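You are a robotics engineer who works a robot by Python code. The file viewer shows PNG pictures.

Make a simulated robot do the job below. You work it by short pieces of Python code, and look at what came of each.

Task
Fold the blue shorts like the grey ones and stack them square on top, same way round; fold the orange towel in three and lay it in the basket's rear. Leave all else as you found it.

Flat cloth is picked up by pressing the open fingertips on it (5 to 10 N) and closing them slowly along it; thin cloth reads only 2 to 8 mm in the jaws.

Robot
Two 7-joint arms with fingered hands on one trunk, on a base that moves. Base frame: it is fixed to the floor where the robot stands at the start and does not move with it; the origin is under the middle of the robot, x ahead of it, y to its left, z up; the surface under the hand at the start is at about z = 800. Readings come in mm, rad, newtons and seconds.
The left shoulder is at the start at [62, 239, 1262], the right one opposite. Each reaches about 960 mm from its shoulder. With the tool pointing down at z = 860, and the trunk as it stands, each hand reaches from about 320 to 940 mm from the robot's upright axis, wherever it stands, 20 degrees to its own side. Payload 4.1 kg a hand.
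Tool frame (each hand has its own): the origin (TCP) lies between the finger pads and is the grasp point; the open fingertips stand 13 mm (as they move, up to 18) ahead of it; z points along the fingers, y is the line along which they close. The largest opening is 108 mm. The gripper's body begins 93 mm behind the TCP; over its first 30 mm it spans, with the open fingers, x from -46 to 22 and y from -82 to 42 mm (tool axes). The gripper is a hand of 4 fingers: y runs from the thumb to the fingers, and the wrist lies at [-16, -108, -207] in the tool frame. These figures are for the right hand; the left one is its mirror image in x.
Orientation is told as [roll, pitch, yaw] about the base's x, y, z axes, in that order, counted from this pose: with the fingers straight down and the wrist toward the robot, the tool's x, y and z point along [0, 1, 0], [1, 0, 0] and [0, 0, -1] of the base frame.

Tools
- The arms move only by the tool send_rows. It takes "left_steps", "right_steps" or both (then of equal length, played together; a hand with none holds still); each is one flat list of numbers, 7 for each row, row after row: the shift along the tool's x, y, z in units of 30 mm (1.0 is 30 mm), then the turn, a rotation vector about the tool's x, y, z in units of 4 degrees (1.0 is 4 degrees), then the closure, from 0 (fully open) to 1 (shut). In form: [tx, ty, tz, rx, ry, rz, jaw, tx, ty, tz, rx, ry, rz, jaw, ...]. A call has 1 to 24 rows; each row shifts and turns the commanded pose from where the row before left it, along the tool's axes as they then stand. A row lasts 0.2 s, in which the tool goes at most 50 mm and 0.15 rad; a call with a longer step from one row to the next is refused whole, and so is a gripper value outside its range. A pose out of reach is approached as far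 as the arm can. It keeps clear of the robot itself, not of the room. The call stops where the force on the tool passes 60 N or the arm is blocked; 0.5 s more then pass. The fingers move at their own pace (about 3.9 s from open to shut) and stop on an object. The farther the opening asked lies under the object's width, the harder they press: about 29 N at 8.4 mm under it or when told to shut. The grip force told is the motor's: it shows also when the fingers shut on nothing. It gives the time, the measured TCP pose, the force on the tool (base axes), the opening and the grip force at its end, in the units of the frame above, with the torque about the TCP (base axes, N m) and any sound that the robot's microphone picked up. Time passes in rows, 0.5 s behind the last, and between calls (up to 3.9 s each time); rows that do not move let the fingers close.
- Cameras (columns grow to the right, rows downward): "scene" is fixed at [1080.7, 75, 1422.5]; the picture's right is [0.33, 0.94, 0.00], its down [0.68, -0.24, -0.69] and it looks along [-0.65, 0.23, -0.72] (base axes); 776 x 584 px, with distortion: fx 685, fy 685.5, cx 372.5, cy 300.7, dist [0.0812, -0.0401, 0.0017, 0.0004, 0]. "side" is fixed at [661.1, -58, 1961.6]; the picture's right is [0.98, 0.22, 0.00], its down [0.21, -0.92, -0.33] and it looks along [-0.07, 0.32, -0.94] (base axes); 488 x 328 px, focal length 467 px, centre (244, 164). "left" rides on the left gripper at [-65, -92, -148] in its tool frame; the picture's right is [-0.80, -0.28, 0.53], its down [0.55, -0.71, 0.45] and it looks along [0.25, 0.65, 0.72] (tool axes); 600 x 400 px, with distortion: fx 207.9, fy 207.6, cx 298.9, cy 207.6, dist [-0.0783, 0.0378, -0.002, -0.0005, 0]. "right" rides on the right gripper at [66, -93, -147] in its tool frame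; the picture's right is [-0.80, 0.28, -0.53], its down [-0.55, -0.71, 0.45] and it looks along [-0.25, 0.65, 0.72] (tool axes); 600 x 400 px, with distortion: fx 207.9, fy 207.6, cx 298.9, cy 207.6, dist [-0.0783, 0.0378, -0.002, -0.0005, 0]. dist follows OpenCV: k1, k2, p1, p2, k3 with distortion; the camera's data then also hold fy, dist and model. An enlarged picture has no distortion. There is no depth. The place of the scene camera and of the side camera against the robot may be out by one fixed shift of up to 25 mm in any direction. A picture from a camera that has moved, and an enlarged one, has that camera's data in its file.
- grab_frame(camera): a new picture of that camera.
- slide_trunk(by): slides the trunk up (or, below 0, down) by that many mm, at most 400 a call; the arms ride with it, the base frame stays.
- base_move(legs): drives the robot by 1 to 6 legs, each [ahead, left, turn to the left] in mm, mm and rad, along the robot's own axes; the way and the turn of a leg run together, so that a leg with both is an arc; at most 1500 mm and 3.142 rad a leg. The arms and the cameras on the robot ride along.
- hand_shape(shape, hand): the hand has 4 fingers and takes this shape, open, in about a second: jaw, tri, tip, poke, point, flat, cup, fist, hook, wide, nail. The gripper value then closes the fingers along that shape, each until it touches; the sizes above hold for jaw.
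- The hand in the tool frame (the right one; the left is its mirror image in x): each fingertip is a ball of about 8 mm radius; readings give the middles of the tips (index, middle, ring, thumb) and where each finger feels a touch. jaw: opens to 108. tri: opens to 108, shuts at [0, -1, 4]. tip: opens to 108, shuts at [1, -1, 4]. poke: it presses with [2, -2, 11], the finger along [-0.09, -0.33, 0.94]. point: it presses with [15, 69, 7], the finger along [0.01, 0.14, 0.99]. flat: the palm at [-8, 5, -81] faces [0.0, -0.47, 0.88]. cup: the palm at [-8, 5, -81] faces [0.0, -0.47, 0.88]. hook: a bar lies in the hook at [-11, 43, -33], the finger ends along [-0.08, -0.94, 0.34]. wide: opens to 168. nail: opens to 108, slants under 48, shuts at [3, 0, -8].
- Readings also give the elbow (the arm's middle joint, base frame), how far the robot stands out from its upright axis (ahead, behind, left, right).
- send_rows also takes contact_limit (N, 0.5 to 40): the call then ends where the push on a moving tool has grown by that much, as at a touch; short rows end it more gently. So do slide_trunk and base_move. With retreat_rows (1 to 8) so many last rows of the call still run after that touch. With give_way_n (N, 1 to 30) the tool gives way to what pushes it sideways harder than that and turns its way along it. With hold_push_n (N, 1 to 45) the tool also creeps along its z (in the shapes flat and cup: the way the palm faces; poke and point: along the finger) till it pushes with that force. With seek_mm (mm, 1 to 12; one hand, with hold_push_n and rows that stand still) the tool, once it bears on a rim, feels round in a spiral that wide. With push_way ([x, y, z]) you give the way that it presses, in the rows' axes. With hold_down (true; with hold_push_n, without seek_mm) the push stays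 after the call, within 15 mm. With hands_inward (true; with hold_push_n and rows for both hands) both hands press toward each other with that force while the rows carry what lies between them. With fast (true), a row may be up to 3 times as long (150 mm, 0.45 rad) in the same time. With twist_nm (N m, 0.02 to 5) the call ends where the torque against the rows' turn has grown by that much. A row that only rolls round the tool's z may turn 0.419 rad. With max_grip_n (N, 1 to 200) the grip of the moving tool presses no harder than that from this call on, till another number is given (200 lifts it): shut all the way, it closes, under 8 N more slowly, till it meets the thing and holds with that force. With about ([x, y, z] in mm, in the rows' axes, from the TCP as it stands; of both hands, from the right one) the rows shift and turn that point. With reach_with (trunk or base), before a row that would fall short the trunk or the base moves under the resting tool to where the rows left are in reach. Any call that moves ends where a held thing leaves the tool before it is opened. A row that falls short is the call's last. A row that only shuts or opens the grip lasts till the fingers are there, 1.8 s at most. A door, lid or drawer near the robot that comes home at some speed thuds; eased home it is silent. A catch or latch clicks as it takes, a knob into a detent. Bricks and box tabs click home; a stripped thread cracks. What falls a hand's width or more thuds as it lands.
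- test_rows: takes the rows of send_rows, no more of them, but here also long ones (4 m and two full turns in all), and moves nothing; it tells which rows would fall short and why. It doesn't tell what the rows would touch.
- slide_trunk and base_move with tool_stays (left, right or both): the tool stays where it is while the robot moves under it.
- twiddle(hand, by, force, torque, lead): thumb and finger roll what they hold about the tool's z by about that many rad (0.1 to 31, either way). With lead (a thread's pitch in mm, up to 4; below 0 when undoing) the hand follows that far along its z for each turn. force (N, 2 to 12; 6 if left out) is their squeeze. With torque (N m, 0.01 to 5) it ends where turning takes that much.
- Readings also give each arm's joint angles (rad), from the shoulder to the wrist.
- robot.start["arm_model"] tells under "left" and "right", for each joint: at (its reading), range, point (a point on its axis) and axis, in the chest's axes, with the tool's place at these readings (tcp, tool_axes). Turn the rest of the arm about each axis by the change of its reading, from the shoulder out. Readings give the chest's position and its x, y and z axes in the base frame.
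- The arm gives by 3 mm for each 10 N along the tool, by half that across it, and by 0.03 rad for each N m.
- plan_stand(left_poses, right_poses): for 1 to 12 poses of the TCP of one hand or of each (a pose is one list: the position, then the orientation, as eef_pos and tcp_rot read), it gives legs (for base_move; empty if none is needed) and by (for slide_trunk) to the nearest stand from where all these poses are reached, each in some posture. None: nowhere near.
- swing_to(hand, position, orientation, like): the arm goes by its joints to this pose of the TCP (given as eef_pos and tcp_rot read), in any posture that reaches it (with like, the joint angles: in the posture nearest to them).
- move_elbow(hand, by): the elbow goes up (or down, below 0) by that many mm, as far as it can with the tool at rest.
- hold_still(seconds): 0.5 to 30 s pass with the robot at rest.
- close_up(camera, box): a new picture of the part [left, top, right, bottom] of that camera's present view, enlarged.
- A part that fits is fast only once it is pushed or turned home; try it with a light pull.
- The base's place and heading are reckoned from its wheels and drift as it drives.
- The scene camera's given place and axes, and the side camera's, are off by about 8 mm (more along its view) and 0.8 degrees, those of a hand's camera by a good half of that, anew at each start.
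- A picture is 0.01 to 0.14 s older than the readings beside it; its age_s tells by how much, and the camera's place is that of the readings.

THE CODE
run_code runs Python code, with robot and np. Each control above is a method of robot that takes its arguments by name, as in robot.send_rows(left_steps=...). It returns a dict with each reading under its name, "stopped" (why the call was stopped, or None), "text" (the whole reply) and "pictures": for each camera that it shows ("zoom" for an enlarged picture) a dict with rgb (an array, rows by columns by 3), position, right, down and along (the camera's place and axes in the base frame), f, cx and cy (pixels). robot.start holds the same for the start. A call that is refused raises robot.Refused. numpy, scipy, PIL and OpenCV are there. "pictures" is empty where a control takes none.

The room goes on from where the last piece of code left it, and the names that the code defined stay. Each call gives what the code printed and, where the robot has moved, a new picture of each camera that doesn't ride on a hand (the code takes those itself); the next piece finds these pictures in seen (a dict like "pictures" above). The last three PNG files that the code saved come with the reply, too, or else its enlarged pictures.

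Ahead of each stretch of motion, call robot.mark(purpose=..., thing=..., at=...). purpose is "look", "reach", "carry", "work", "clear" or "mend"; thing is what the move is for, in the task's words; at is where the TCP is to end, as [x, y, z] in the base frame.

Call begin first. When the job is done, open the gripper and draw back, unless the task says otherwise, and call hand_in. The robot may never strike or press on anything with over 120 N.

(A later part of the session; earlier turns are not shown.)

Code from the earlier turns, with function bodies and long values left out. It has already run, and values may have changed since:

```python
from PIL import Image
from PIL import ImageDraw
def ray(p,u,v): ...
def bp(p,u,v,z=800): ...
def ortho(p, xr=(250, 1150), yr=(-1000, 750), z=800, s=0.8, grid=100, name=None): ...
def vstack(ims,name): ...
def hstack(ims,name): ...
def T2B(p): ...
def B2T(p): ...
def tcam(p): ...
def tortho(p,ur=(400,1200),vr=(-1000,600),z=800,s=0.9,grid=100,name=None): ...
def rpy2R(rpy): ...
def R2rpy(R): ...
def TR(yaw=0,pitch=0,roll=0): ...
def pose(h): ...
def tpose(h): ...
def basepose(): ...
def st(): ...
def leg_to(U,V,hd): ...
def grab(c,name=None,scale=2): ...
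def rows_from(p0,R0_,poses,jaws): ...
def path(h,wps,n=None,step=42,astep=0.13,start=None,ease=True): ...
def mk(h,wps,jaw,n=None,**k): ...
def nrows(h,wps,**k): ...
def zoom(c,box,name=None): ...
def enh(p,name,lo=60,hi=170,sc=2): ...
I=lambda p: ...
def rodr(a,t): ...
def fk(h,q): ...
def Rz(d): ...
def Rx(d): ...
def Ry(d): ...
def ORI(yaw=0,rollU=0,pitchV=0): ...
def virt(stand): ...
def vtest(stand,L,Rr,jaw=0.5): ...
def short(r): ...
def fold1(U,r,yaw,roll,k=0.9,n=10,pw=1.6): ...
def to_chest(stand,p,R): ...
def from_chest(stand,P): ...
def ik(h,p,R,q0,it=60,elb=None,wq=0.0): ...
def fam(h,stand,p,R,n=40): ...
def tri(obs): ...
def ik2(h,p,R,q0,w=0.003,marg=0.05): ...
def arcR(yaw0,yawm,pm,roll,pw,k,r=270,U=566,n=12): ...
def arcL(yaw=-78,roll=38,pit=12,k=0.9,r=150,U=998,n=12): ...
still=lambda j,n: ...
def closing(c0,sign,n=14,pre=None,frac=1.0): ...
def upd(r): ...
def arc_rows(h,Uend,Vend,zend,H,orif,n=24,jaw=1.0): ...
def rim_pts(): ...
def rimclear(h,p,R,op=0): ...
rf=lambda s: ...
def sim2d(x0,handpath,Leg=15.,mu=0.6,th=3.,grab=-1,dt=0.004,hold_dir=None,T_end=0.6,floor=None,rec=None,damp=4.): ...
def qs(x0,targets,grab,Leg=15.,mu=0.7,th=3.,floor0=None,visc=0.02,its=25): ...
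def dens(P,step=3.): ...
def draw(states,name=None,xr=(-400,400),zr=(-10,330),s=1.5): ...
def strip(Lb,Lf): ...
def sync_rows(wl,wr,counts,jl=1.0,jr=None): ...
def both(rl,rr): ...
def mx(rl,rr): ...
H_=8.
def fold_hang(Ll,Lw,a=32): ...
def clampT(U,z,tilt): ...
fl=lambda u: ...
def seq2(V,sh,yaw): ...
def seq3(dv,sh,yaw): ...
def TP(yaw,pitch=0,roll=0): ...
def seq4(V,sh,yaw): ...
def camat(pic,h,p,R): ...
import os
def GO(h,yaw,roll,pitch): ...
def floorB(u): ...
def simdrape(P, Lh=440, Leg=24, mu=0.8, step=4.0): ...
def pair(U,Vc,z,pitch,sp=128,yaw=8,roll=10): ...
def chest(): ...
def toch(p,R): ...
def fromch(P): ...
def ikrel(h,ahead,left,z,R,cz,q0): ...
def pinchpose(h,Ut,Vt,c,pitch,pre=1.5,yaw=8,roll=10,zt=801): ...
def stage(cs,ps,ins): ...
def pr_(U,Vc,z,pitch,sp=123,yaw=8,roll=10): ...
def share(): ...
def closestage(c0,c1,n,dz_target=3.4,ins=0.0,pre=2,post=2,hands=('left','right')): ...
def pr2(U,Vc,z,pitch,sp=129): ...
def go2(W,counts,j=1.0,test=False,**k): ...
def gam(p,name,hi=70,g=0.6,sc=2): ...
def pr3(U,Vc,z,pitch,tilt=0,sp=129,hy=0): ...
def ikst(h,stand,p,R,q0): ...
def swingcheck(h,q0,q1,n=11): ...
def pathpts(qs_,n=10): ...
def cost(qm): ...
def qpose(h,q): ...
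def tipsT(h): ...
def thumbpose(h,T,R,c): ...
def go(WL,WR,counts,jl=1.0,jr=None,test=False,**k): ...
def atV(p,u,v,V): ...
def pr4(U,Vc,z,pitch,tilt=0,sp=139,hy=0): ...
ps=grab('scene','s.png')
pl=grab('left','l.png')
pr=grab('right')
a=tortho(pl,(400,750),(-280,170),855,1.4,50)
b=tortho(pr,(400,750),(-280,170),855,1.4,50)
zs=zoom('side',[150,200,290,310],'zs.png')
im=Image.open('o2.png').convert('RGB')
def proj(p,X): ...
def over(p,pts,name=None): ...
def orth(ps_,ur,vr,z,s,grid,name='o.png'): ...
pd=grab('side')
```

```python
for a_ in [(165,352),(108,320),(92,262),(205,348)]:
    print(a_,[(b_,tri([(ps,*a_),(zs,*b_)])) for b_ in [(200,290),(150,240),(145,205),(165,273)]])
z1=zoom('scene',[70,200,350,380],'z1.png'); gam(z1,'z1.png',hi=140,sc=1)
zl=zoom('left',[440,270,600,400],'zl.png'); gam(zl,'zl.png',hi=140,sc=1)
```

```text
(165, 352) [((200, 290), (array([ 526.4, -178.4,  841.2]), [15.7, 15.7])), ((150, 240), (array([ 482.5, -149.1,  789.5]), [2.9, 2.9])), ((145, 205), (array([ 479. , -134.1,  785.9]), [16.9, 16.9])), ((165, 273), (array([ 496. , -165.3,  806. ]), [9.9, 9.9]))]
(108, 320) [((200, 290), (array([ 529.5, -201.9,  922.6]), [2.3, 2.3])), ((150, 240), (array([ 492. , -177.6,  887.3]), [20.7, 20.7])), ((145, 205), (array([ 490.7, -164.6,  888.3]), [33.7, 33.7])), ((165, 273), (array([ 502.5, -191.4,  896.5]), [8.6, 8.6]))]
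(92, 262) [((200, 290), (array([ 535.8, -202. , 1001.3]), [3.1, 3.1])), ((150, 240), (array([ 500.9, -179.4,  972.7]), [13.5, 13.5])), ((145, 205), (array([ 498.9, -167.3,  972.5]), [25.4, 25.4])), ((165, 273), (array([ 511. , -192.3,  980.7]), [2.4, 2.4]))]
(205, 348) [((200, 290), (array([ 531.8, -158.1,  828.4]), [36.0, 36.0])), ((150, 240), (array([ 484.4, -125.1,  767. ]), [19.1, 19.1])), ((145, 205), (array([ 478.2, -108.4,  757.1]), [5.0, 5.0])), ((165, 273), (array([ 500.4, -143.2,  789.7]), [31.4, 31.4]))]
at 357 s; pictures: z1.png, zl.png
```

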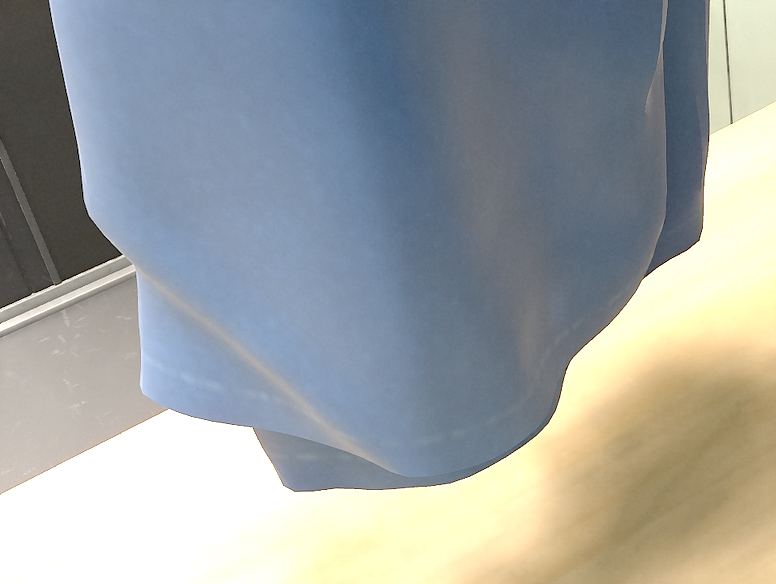

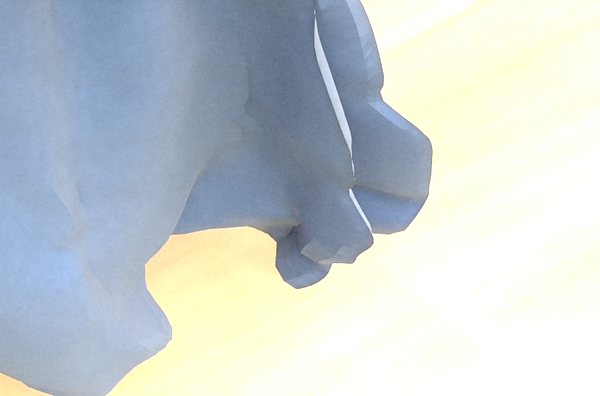

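```python
robot.mark(purpose='work',thing='blue shorts',at=T2B([860,-190,1320]).tolist())
r=go2([pr4(555,-16,1335,18,12)],[4])
r=upd(robot.base_move(legs=[leg_to(110,-150,0)])); st()
r=upd(robot.hold_still(seconds=0.5))
ps=grab('scene','s.png'); pl=grab('left'); pr=grab('right'); pd=grab('side')
orth([pl,pr,pd],(700,1050),(-330,70),860,1.25,50)
```

```text
[(9, np.float64(2.3)), (4, np.float64(2.3))] every row is in reach
t 358.9 stopped None base (array([-194.9,  -48.5]), np.float64(-0.06)) chest z 1361.7 out [800.0, 290.0, 410.0, 440.0]
left [ 550.2   51.5 1348.9] [  2.2 -17.8  -3.9] F [-0.9  0.7 -2.1] open 0.0 grip 15.0 elbow [ 255.  286. 1282.] q [1.183, 0.52, -0.576, 1.829, 0.459, -1.745, 0.86]
right [ 559.   -84.  1321.8] [ 21.7 -19.6   4. ] F [-1.3 -1.8 -2.3] open 1.0 grip 18.1 elbow [ 239. -409. 1256.] q [1.094, 0.571, -0.614, 1.847, 0.597, -1.346, 1.112]
t 362.3 stopped None base (array([ 110.1, -149.4]), np.float64(0.11)) chest z 1361.7 out [800.0, 290.0, 410.0, 440.0]
left [ 854.6  -49.7 1349.1] [  2.2 -17.8  -3.8] F [-1.3  0.2 -1.1] open 0.0 grip 14.8 elbow [ 560.  184. 1282.] q [1.183, 0.52, -0.576, 1.829, 0.459, -1.745, 0.86]
right [ 863.6 -185.  1322. ] [ 21.7 -19.6   4.1] F [-0.8 -1.6 -0.7] open 1.0 grip 18.2 elbow [ 543. -510. 1256.] q [1.094, 0.571, -0.614, 1.848, 0.597, -1.346, 1.112]
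at 364 s; pictures: scene, side, s.png, o.png
```

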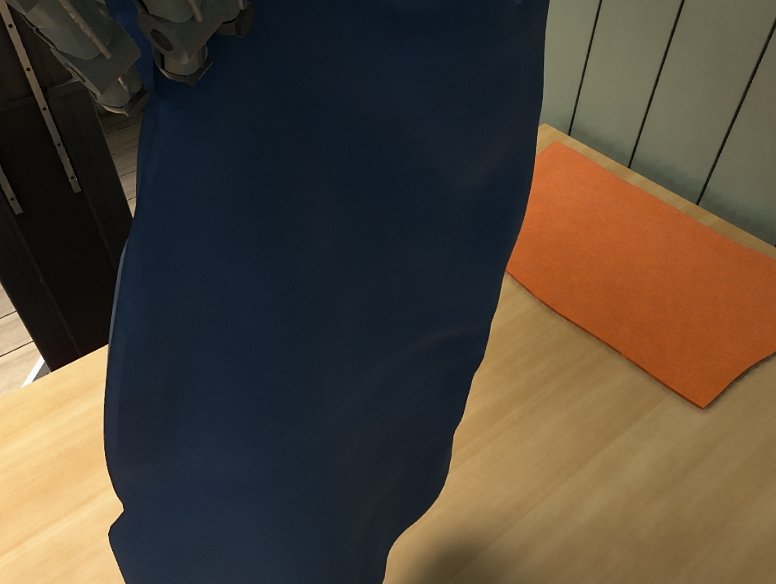

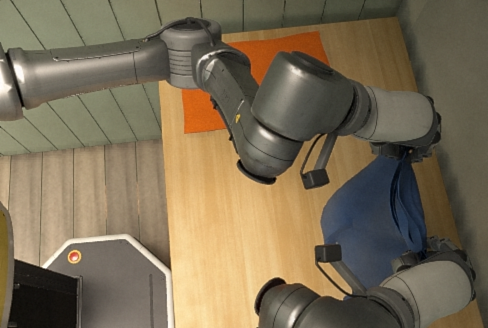

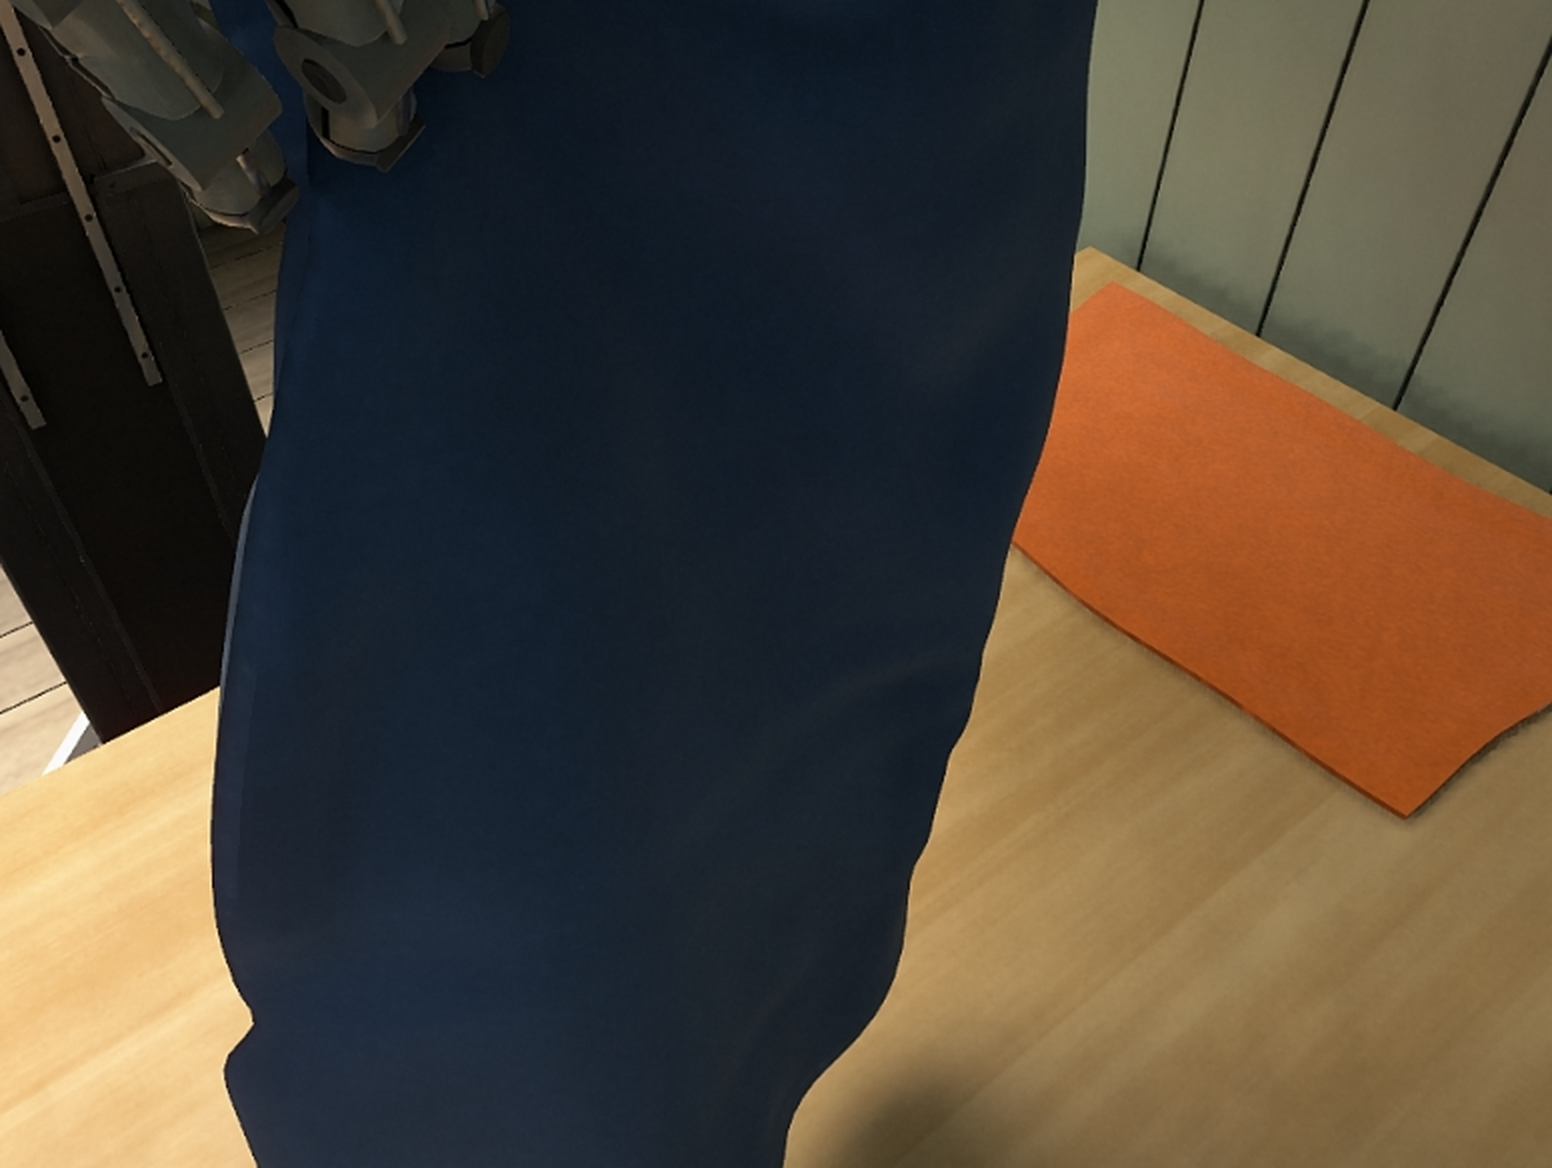

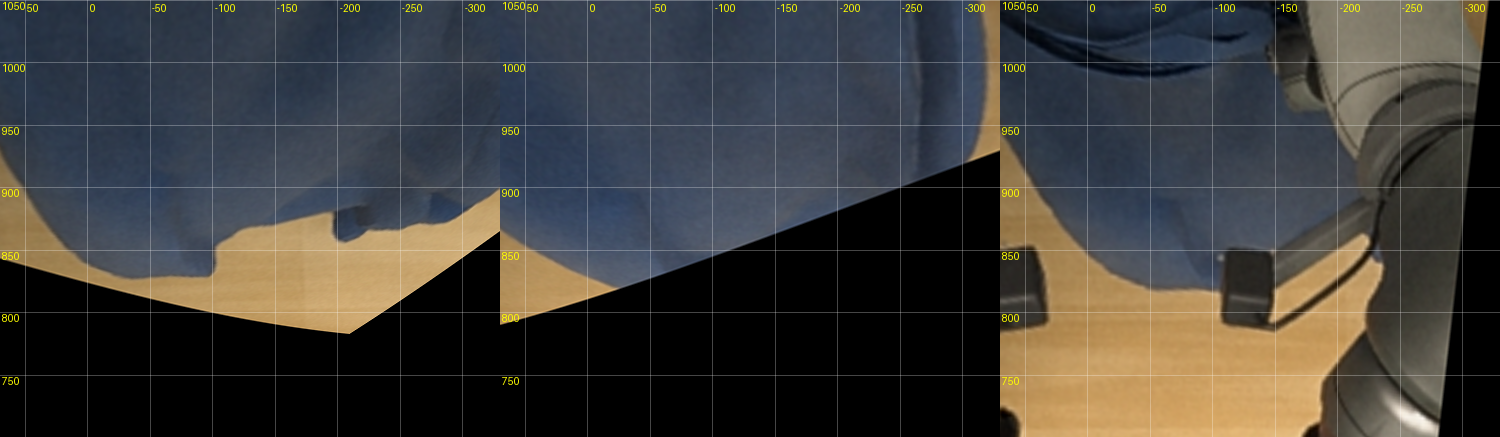

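```python
zl=zoom('left',[400,250,600,400]); gam(zl,'zl.png',hi=140,sc=2)
zs=zoom('side',[300,170,420,300]); gam(zs,'zs.png',hi=140,sc=2)
```

```text
at 366 s; pictures: zl.png, zs.png
```

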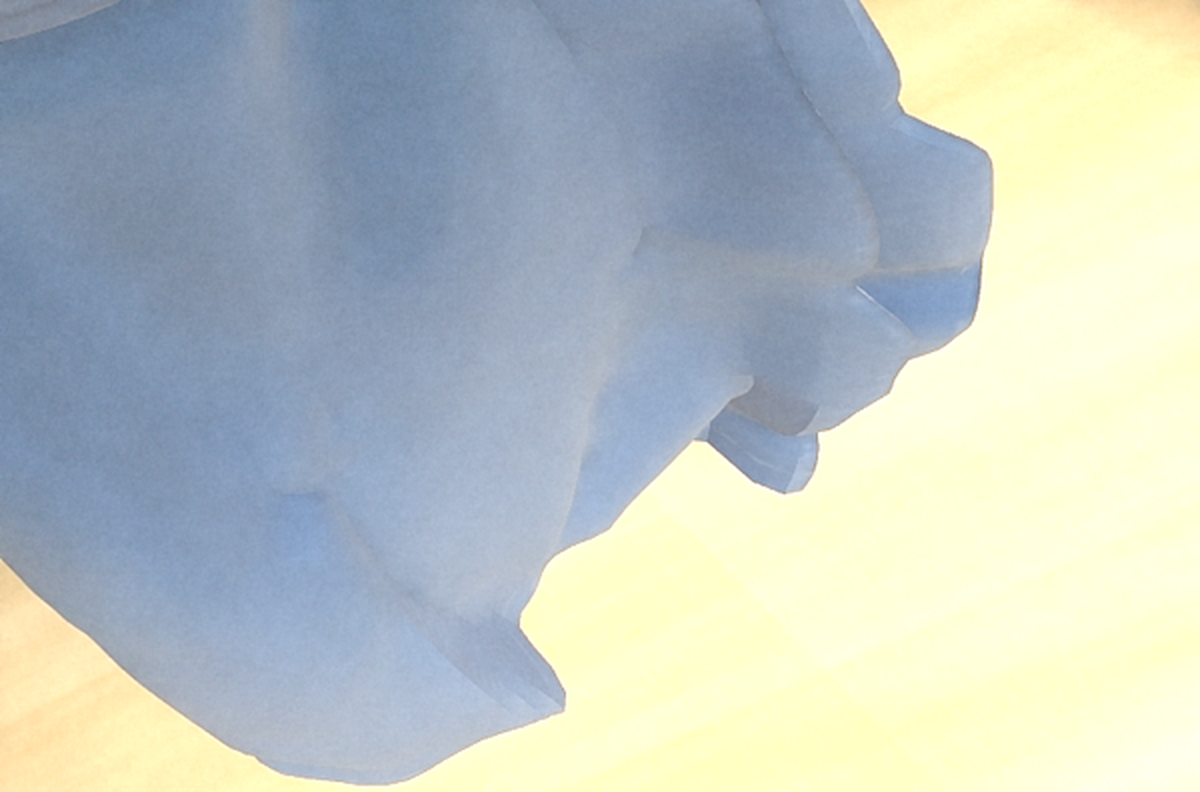

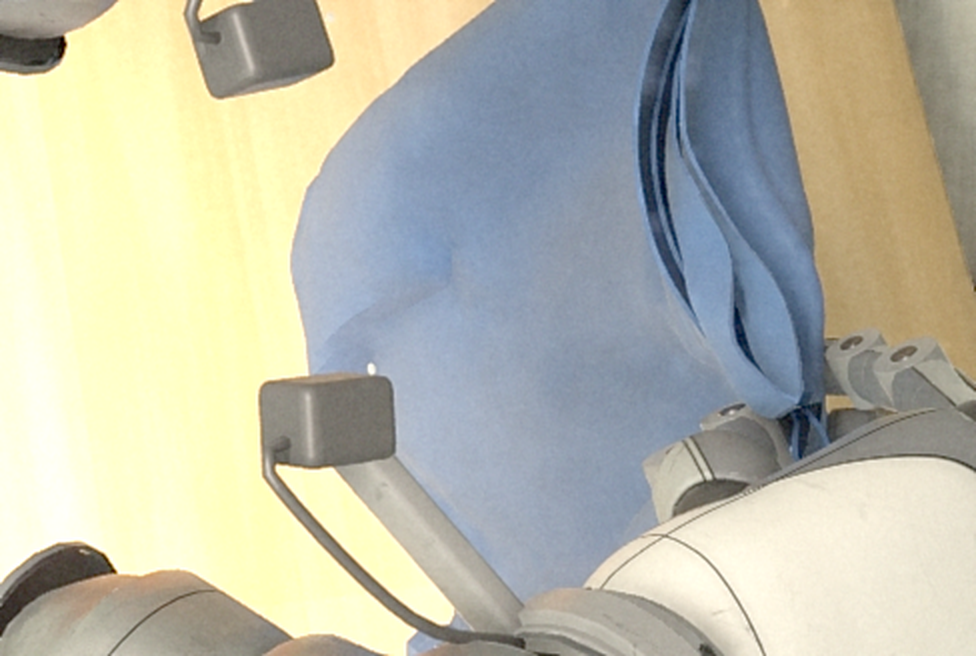

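```python
robot.mark(purpose='work',thing='blue shorts',at=T2B([700,-75,1180]).tolist())
W=[pr4(*s) for s in [(853,-108,1287,16,11),(820,-42,1258,14,9),(765,-12,1215,12,5),(700,-6,1180,10,2)]]
r=go2(W,[3,5,4,4])
ps=grab('scene','s.png'); pl=grab('left'); pr=grab('right'); pd=grab('side')
hstack([I(pl),I(pr)],'h.png'); orth([ps,pd],(600,1000),(-300,150),806,1.4,50)
```

```text
[(21, np.float64(1.1)), (20, np.float64(1.1))] every row is in reach
t 370.1 stopped None base (array([ 110. , -149.4]), np.float64(0.11)) chest z 1361.9 out [640.0, 290.0, 540.0, 360.0]
left [ 699.2   64.2 1182.3] [ -8.4 -10.5  -4. ] F [ 1.1 -0.2 -0.6] open 0.0 grip 15.0 elbow [ 398.  312. 1130.] q [0.534, 0.712, -0.344, 2.382, 0.557, -1.679, 0.897]
right [ 700.8  -74.8 1177.3] [ 12.4 -11.    4.1] F [-0.6 -0.5 -1.3] open 1.0 grip 17.9 elbow [ 523. -432. 1171.] q [0.962, 0.326, -0.949, 2.11, 0.288, -1.754, 1.389]
at 370 s; pictures: scene, side, s.png, h.png, o.png
```

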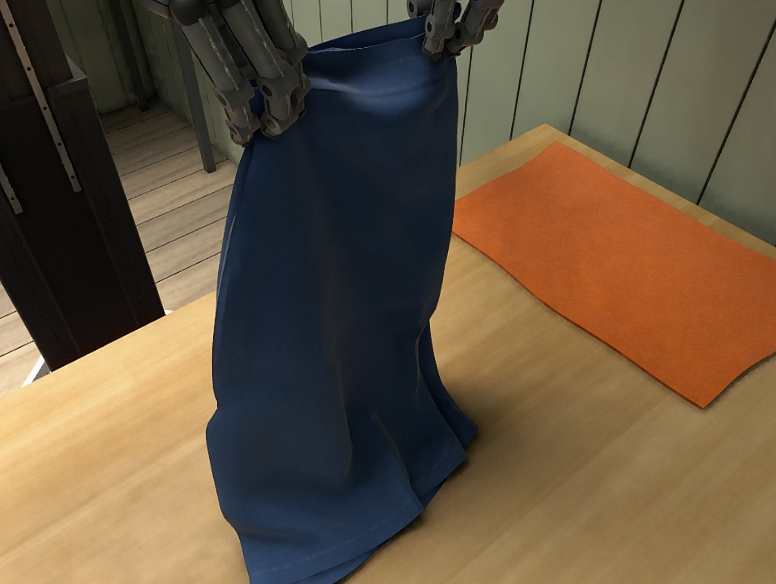

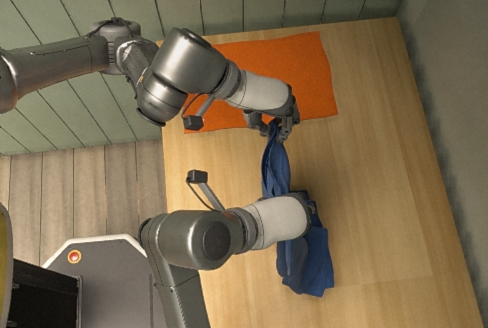

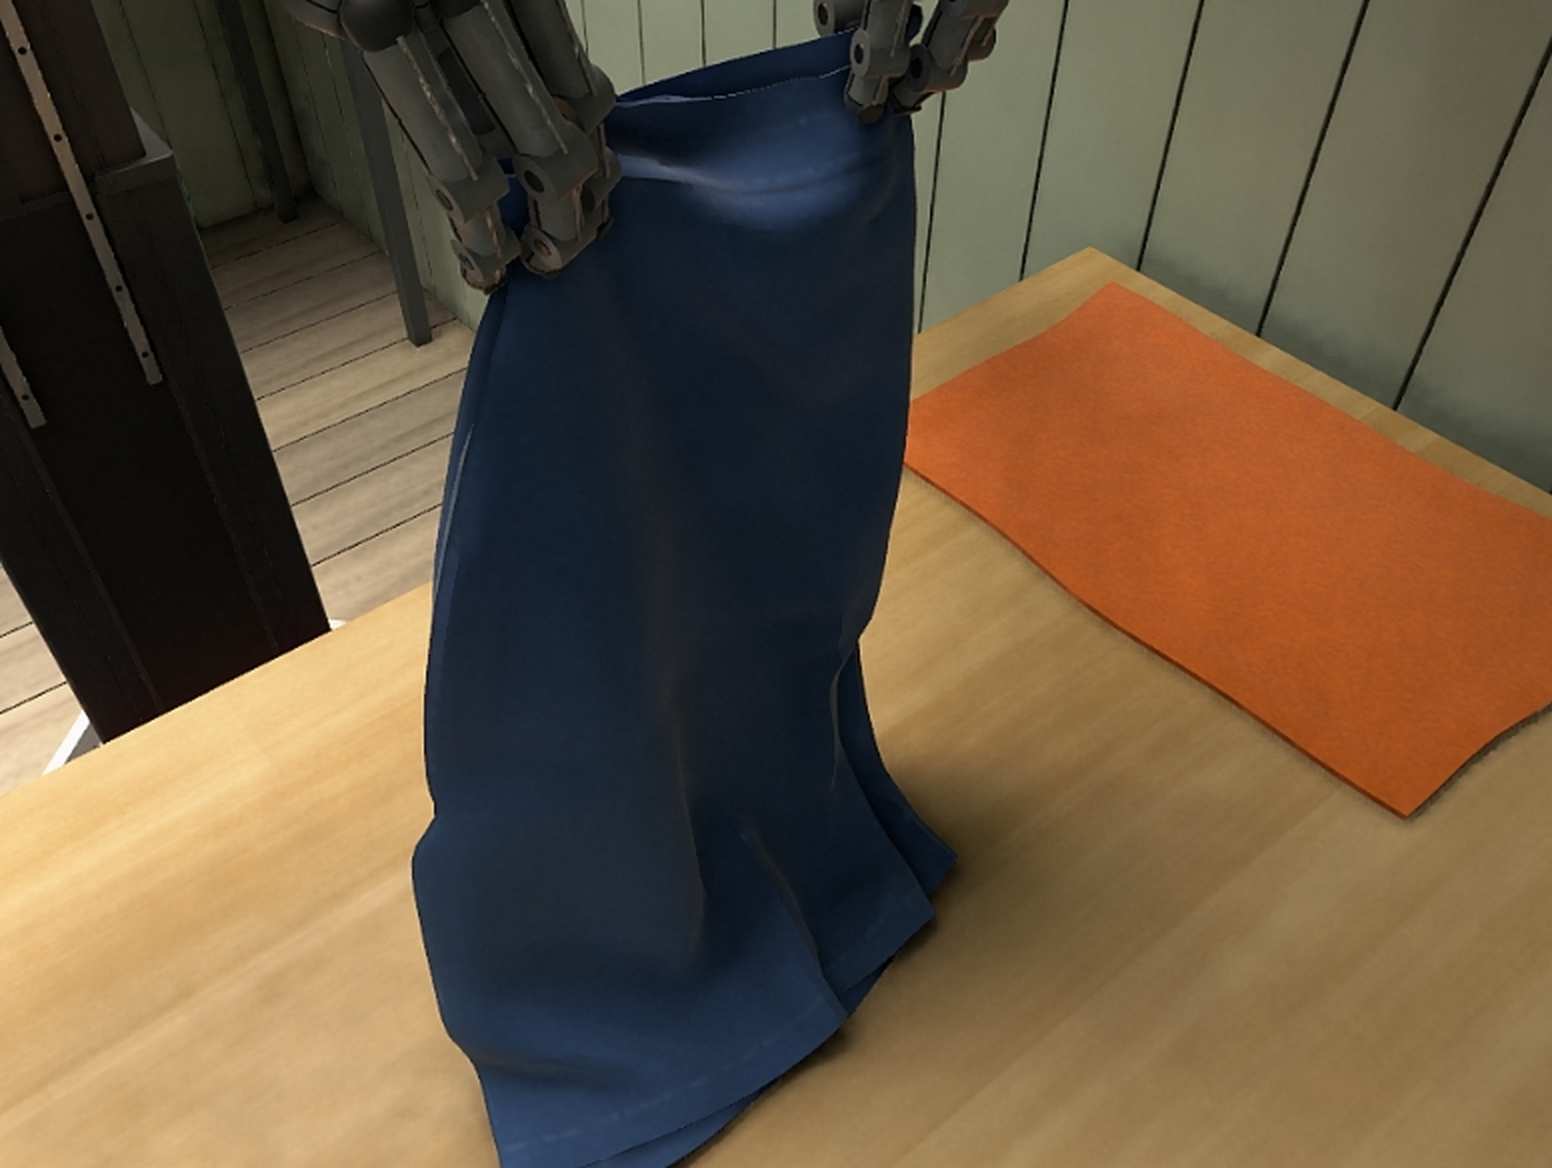

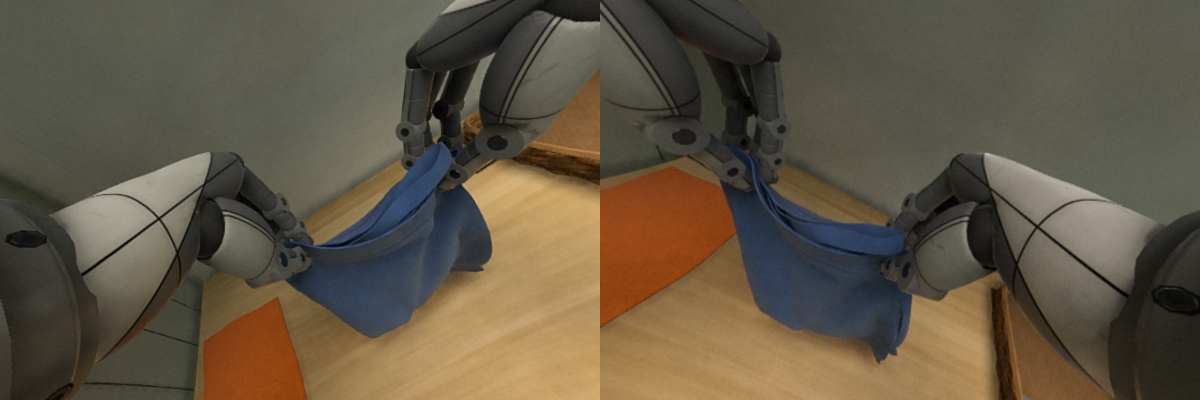

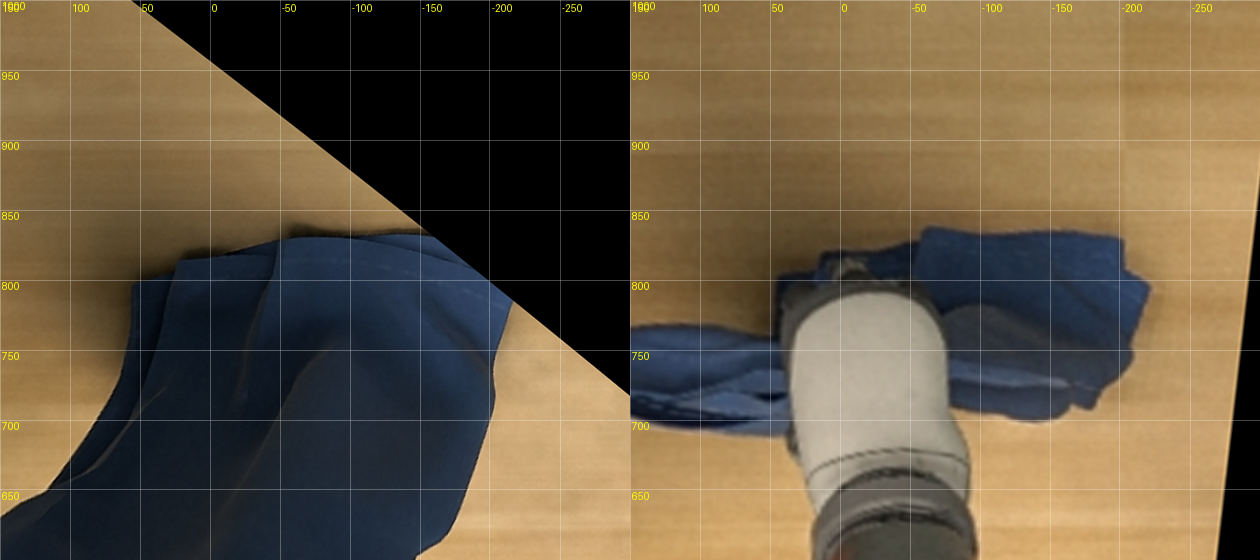

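```python
def simT(P,Lh=456,Leg=24,mu=0.8,step=4.,z0=803.,floor=lambda u:-np.maximum(432-u,0)*3.0):
    N=int(round(Lh/H_))+1; D=dens(P,step); u,z,pt=D[0]
    x0=np.stack([np.full(N,u)+np.linspace(0.5,0,N),z-z0-np.arange(N)[::-1]*H_],1)
    tg=[np.array([[u+H_*np.sin(np.radians(pt)),z-z0-H_*np.cos(np.radians(pt))],[u,z-z0]]) for u,z,pt in D]
    return qs(x0,tg,[N-2,N-1],Leg=Leg,mu=mu,th=6.,floor0=floor)
pre=[(859,1335,10),(853,1287,10),(820,1258,14),(765,1215,12),(700,1180,10)]
for mu in (0.5,0.8,1.1):
    o=simT(pre,mu=mu); print(mu,'hem now',o[-1][0].round())
ims=[]
for mu in (0.6,1.0):
    o=simT(pre+[(560,1140,12),(335,1130,12),(325,1085,5),(400,1020,-10),(520,920,-22),(600,860,-30),(632,840,-30)],mu=mu)
    print(mu,'hem',o[-1][0].round(),'fold',o[-1][:,0].min().round()); ims.append(draw(o[40::16]+[o[-1]],xr=(250,900),zr=(-60,420),s=1.1))
hstack(ims,'h.png')
```

```text
0.5 hem now [859.  -0.]
0.8 hem now [859.  -0.]
1.1 hem now [859.  -0.]
0.6 hem [610.  -0.] fold 407.0
1.0 hem [632.  -0.] fold 412.0
at 370 s; pictures: h.png
```

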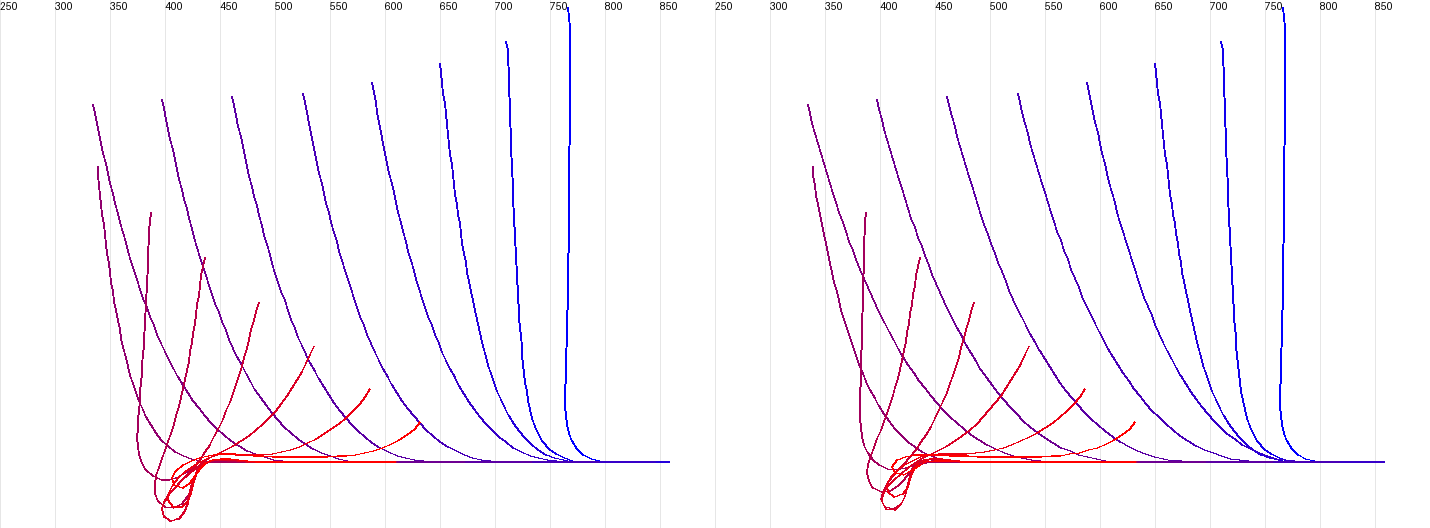

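```python
robot.mark(purpose='work',thing='blue shorts',at=T2B([410,-75,1135]).tolist())
r=upd(robot.base_move(legs=[leg_to(-25,-20,0)],tool_stays='both')); st()
r=go2([pr4(555,-6,1135,12,0)],[7])
r=upd(robot.base_move(legs=[leg_to(-170,-20,0)])); st()
ps=grab('scene','s.png'); pl=grab('left'); pr=grab('right'); pd=grab('side')
hstack([I(pl),I(pr)],'h.png'); orth([ps,pd],(400,800),(-300,150),806,1.4,50)
```

```text
t 375.3 stopped None base (array([-32.8, -21.6]), np.float64(-0.12)) chest z 1361.4 out [770.0, 290.0, 420.0, 450.0]
left [ 696.1   60.4 1182.3] [ -8.3 -10.5  -4.3] F [-0.7 -0.1 -1.2] open 0.0 grip 14.8 elbow [ 366.  322. 1164.] q [0.864, 0.454, -0.576, 1.876, 0.41, -1.552, 0.908]
right [ 697.2  -78.6 1177.7] [ 12.4 -11.1   3.8] F [-0.  -0.7 -0.3] open 1.0 grip 18.0 elbow [ 374. -395. 1199.] q [0.937, 0.565, -0.752, 1.878, 0.496, -1.401, 1.119]
[(21, np.float64(0.4)), (21, np.float64(0.4))] every row is in reach
t 378.1 stopped None base (array([-32.8, -21.6]), np.float64(-0.12)) chest z 1361.6 out [630.0, 290.0, 450.0, 470.0]
left [ 554.8   64.3 1134.4] [-10.  -12.7  -4. ] F [ 0.4 -0.8 -1.9] open 0.0 grip 15.2 elbow [ 283.  354. 1088.] q [0.576, 0.478, -0.668, 2.316, 0.201, -1.681, 1.028]
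right [ 554.8  -74.3 1134.2] [ 10.1 -12.7   4. ] F [ 0.  -2.1 -1.1] open 1.0 grip 17.4 elbow [ 319. -418. 1138.] q [0.728, 0.583, -0.878, 2.297, 0.243, -1.634, 1.271]
t 380.1 stopped None base (array([-166.8,  -19.4]), np.float64(-0.01)) chest z 1361.6 out [630.0, 290.0, 450.0, 470.0]
left [ 415.8   68.8 1134.1] [-10.  -12.6  -3.7] F [ 0.7  0.3 -1. ] open 0.0 grip 14.9 elbow [ 142.  357. 1088.] q [0.576, 0.478, -0.668, 2.314, 0.201, -1.681, 1.028]
right [ 416.2  -70.  1133.9] [ 10.1 -12.6   4.2] F [-1.5 -0.9 -1.4] open 1.0 grip 18.1 elbow [ 182. -414. 1138.] q [0.728, 0.583, -0.878, 2.295, 0.244, -1.632, 1.271]
at 381 s; pictures: scene, side, s.png, h.png, o.png
```

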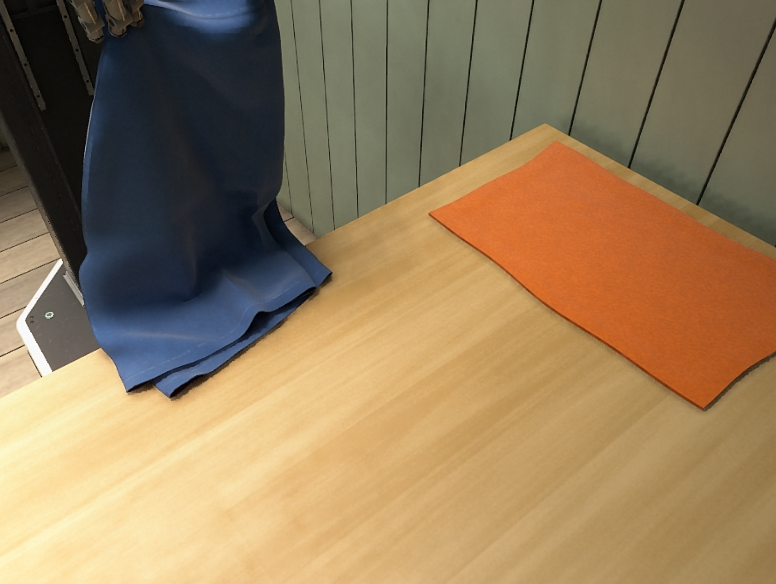

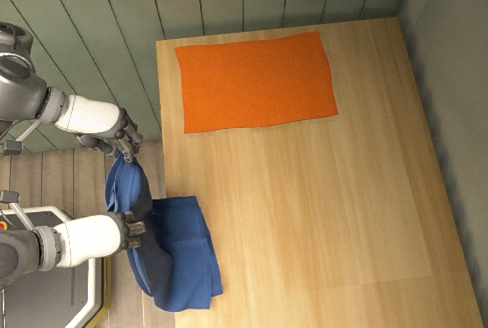

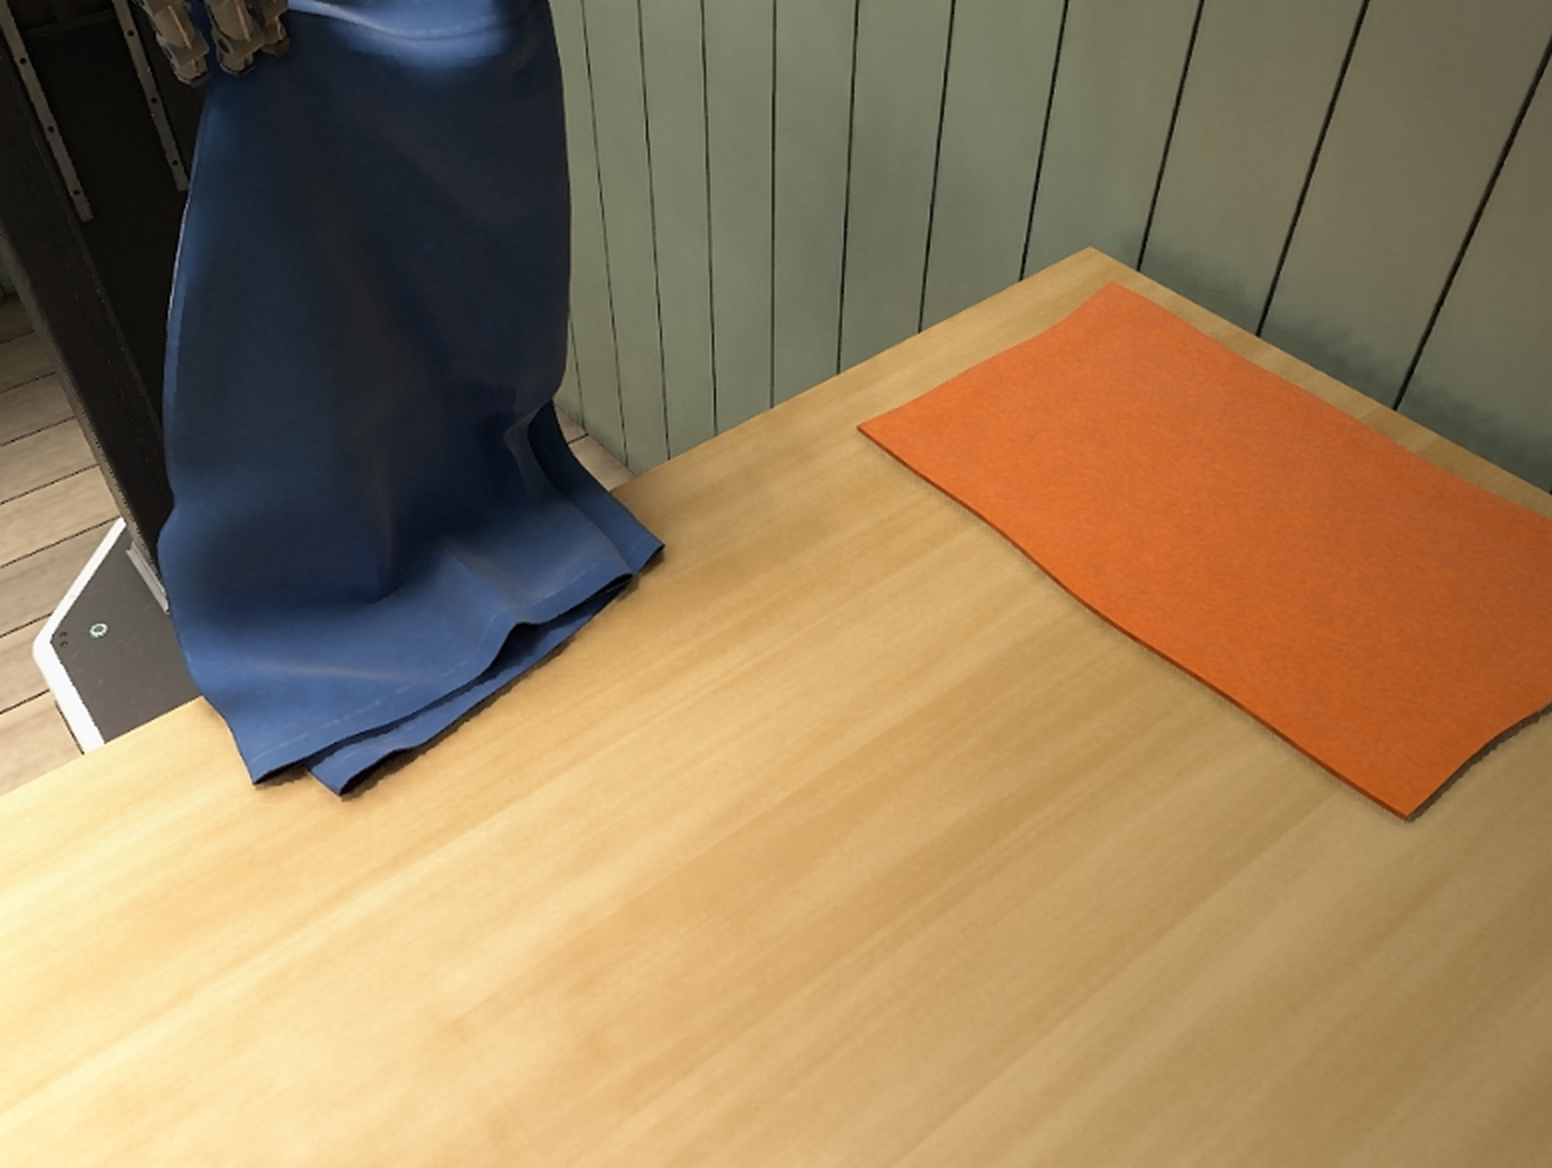

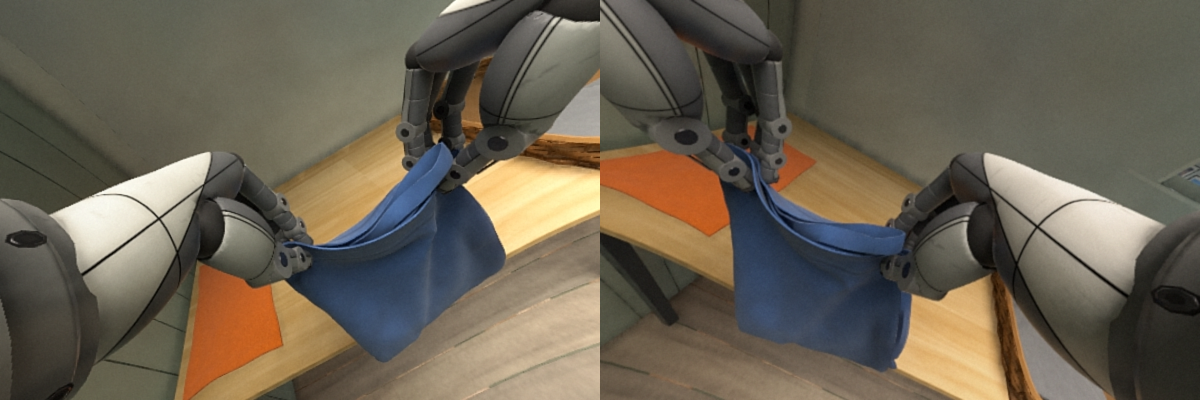

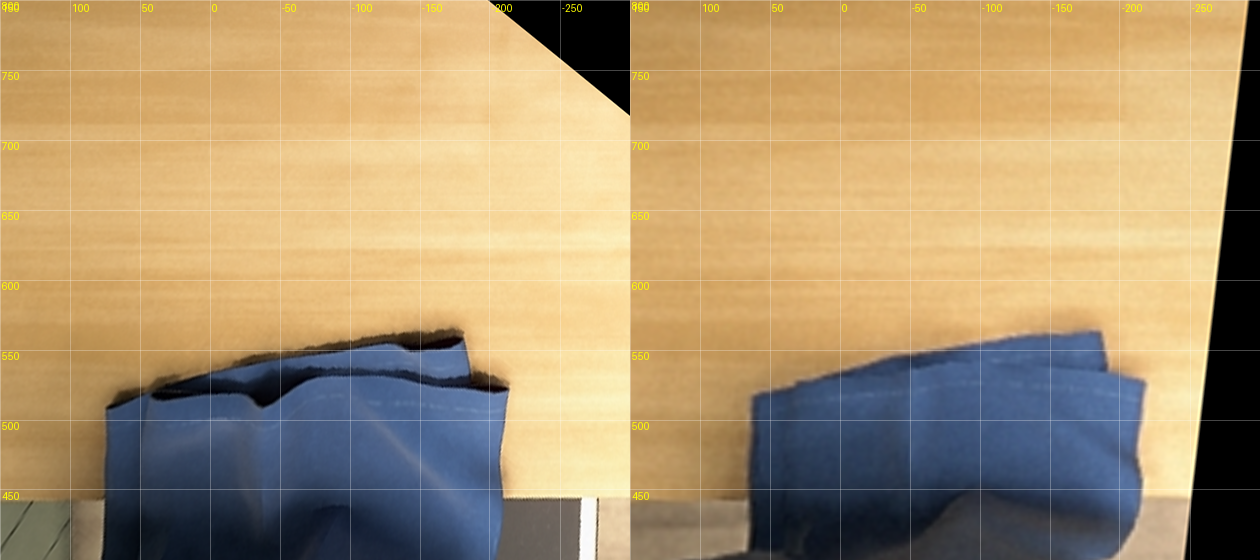

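```python
ps2=grab('scene'); pl=grab('left','l.png'); pr=grab('right'); pd2=grab('side')
orth([ps2,pd2,pl,pr],(330,620),(-260,140),806,0.95,50)
print(np.abs(ps2['rgb'].astype(int)-ps['rgb']).max(axis=2)[250:410,100:340].mean())
```

```text
1.4956510416666666
at 381 s; pictures: l.png, o.png
```

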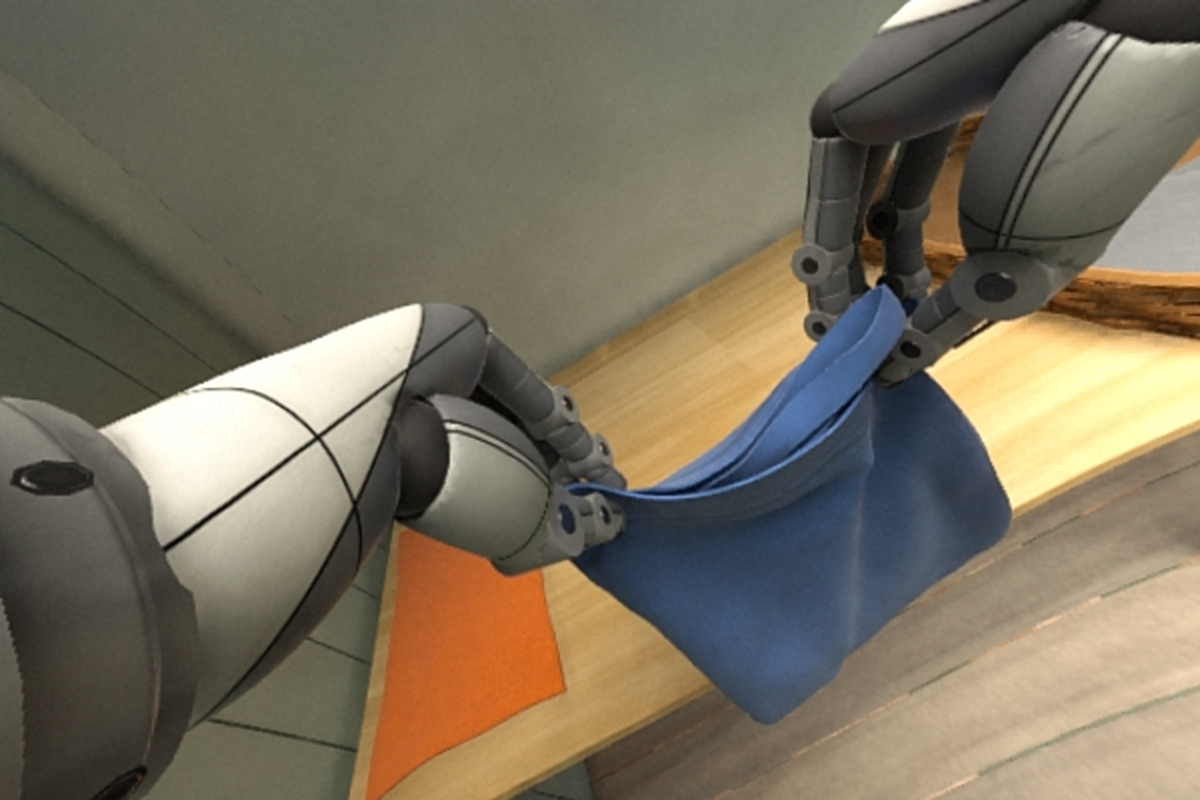

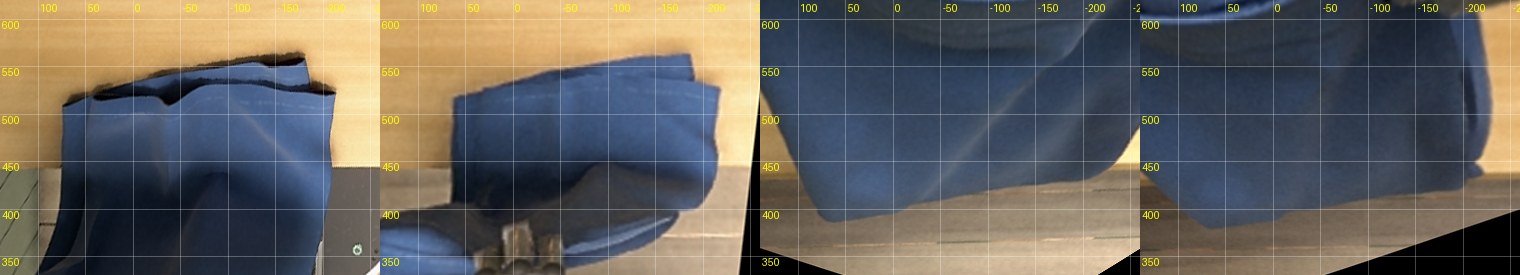

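```python
seq=[(900,-735,1400,16,8),(925,-737,1345,16,11),(918,-728,1290,16,11),(885,-680,1262,14,9),(830,-657,1225,12,5),(770,-652,1195,10,2)]
WW=[pr4(*s) for s in seq]
print(short(vtest((170,-620,0,1361),[w[0] for w in WW],[w[1] for w in WW])))
robot.mark(purpose='carry',thing='blue shorts',at=T2B([900,-800,1390]).tolist())
r=go2([pr4(490,-25,1270,14,3),pr4(563,-125,1405,16,8)],[5,7])
```

```text
every row is in reach
[(34, np.float64(0.8)), (33, np.float64(0.8))] every row is in reach
t 384.1 stopped None base (array([-166.5,  -19.4]), np.float64(-0.01)) chest z 1361.2 out [780.0, 290.0, 310.0, 520.0]
left [ 559.4  -57.  1414.8] [ -2.  -16.4  -4.4] F [ 0.   1.6 -1.8] open 0.0 grip 14.3 elbow [ 307.  199. 1339.] q [1.415, 0.274, -0.588, 1.628, 0.454, -1.833, 0.951]
right [ 565.4 -194.6 1396.2] [ 18.  -17.2   3.8] F [-0.7 -2.1  0.1] open 1.0 grip 17.9 elbow [ 243. -451. 1299.] q [1.103, 0.78, -0.365, 1.902, 0.876, -1.517, 0.923]
at 384 s; pictures: scene, side
```

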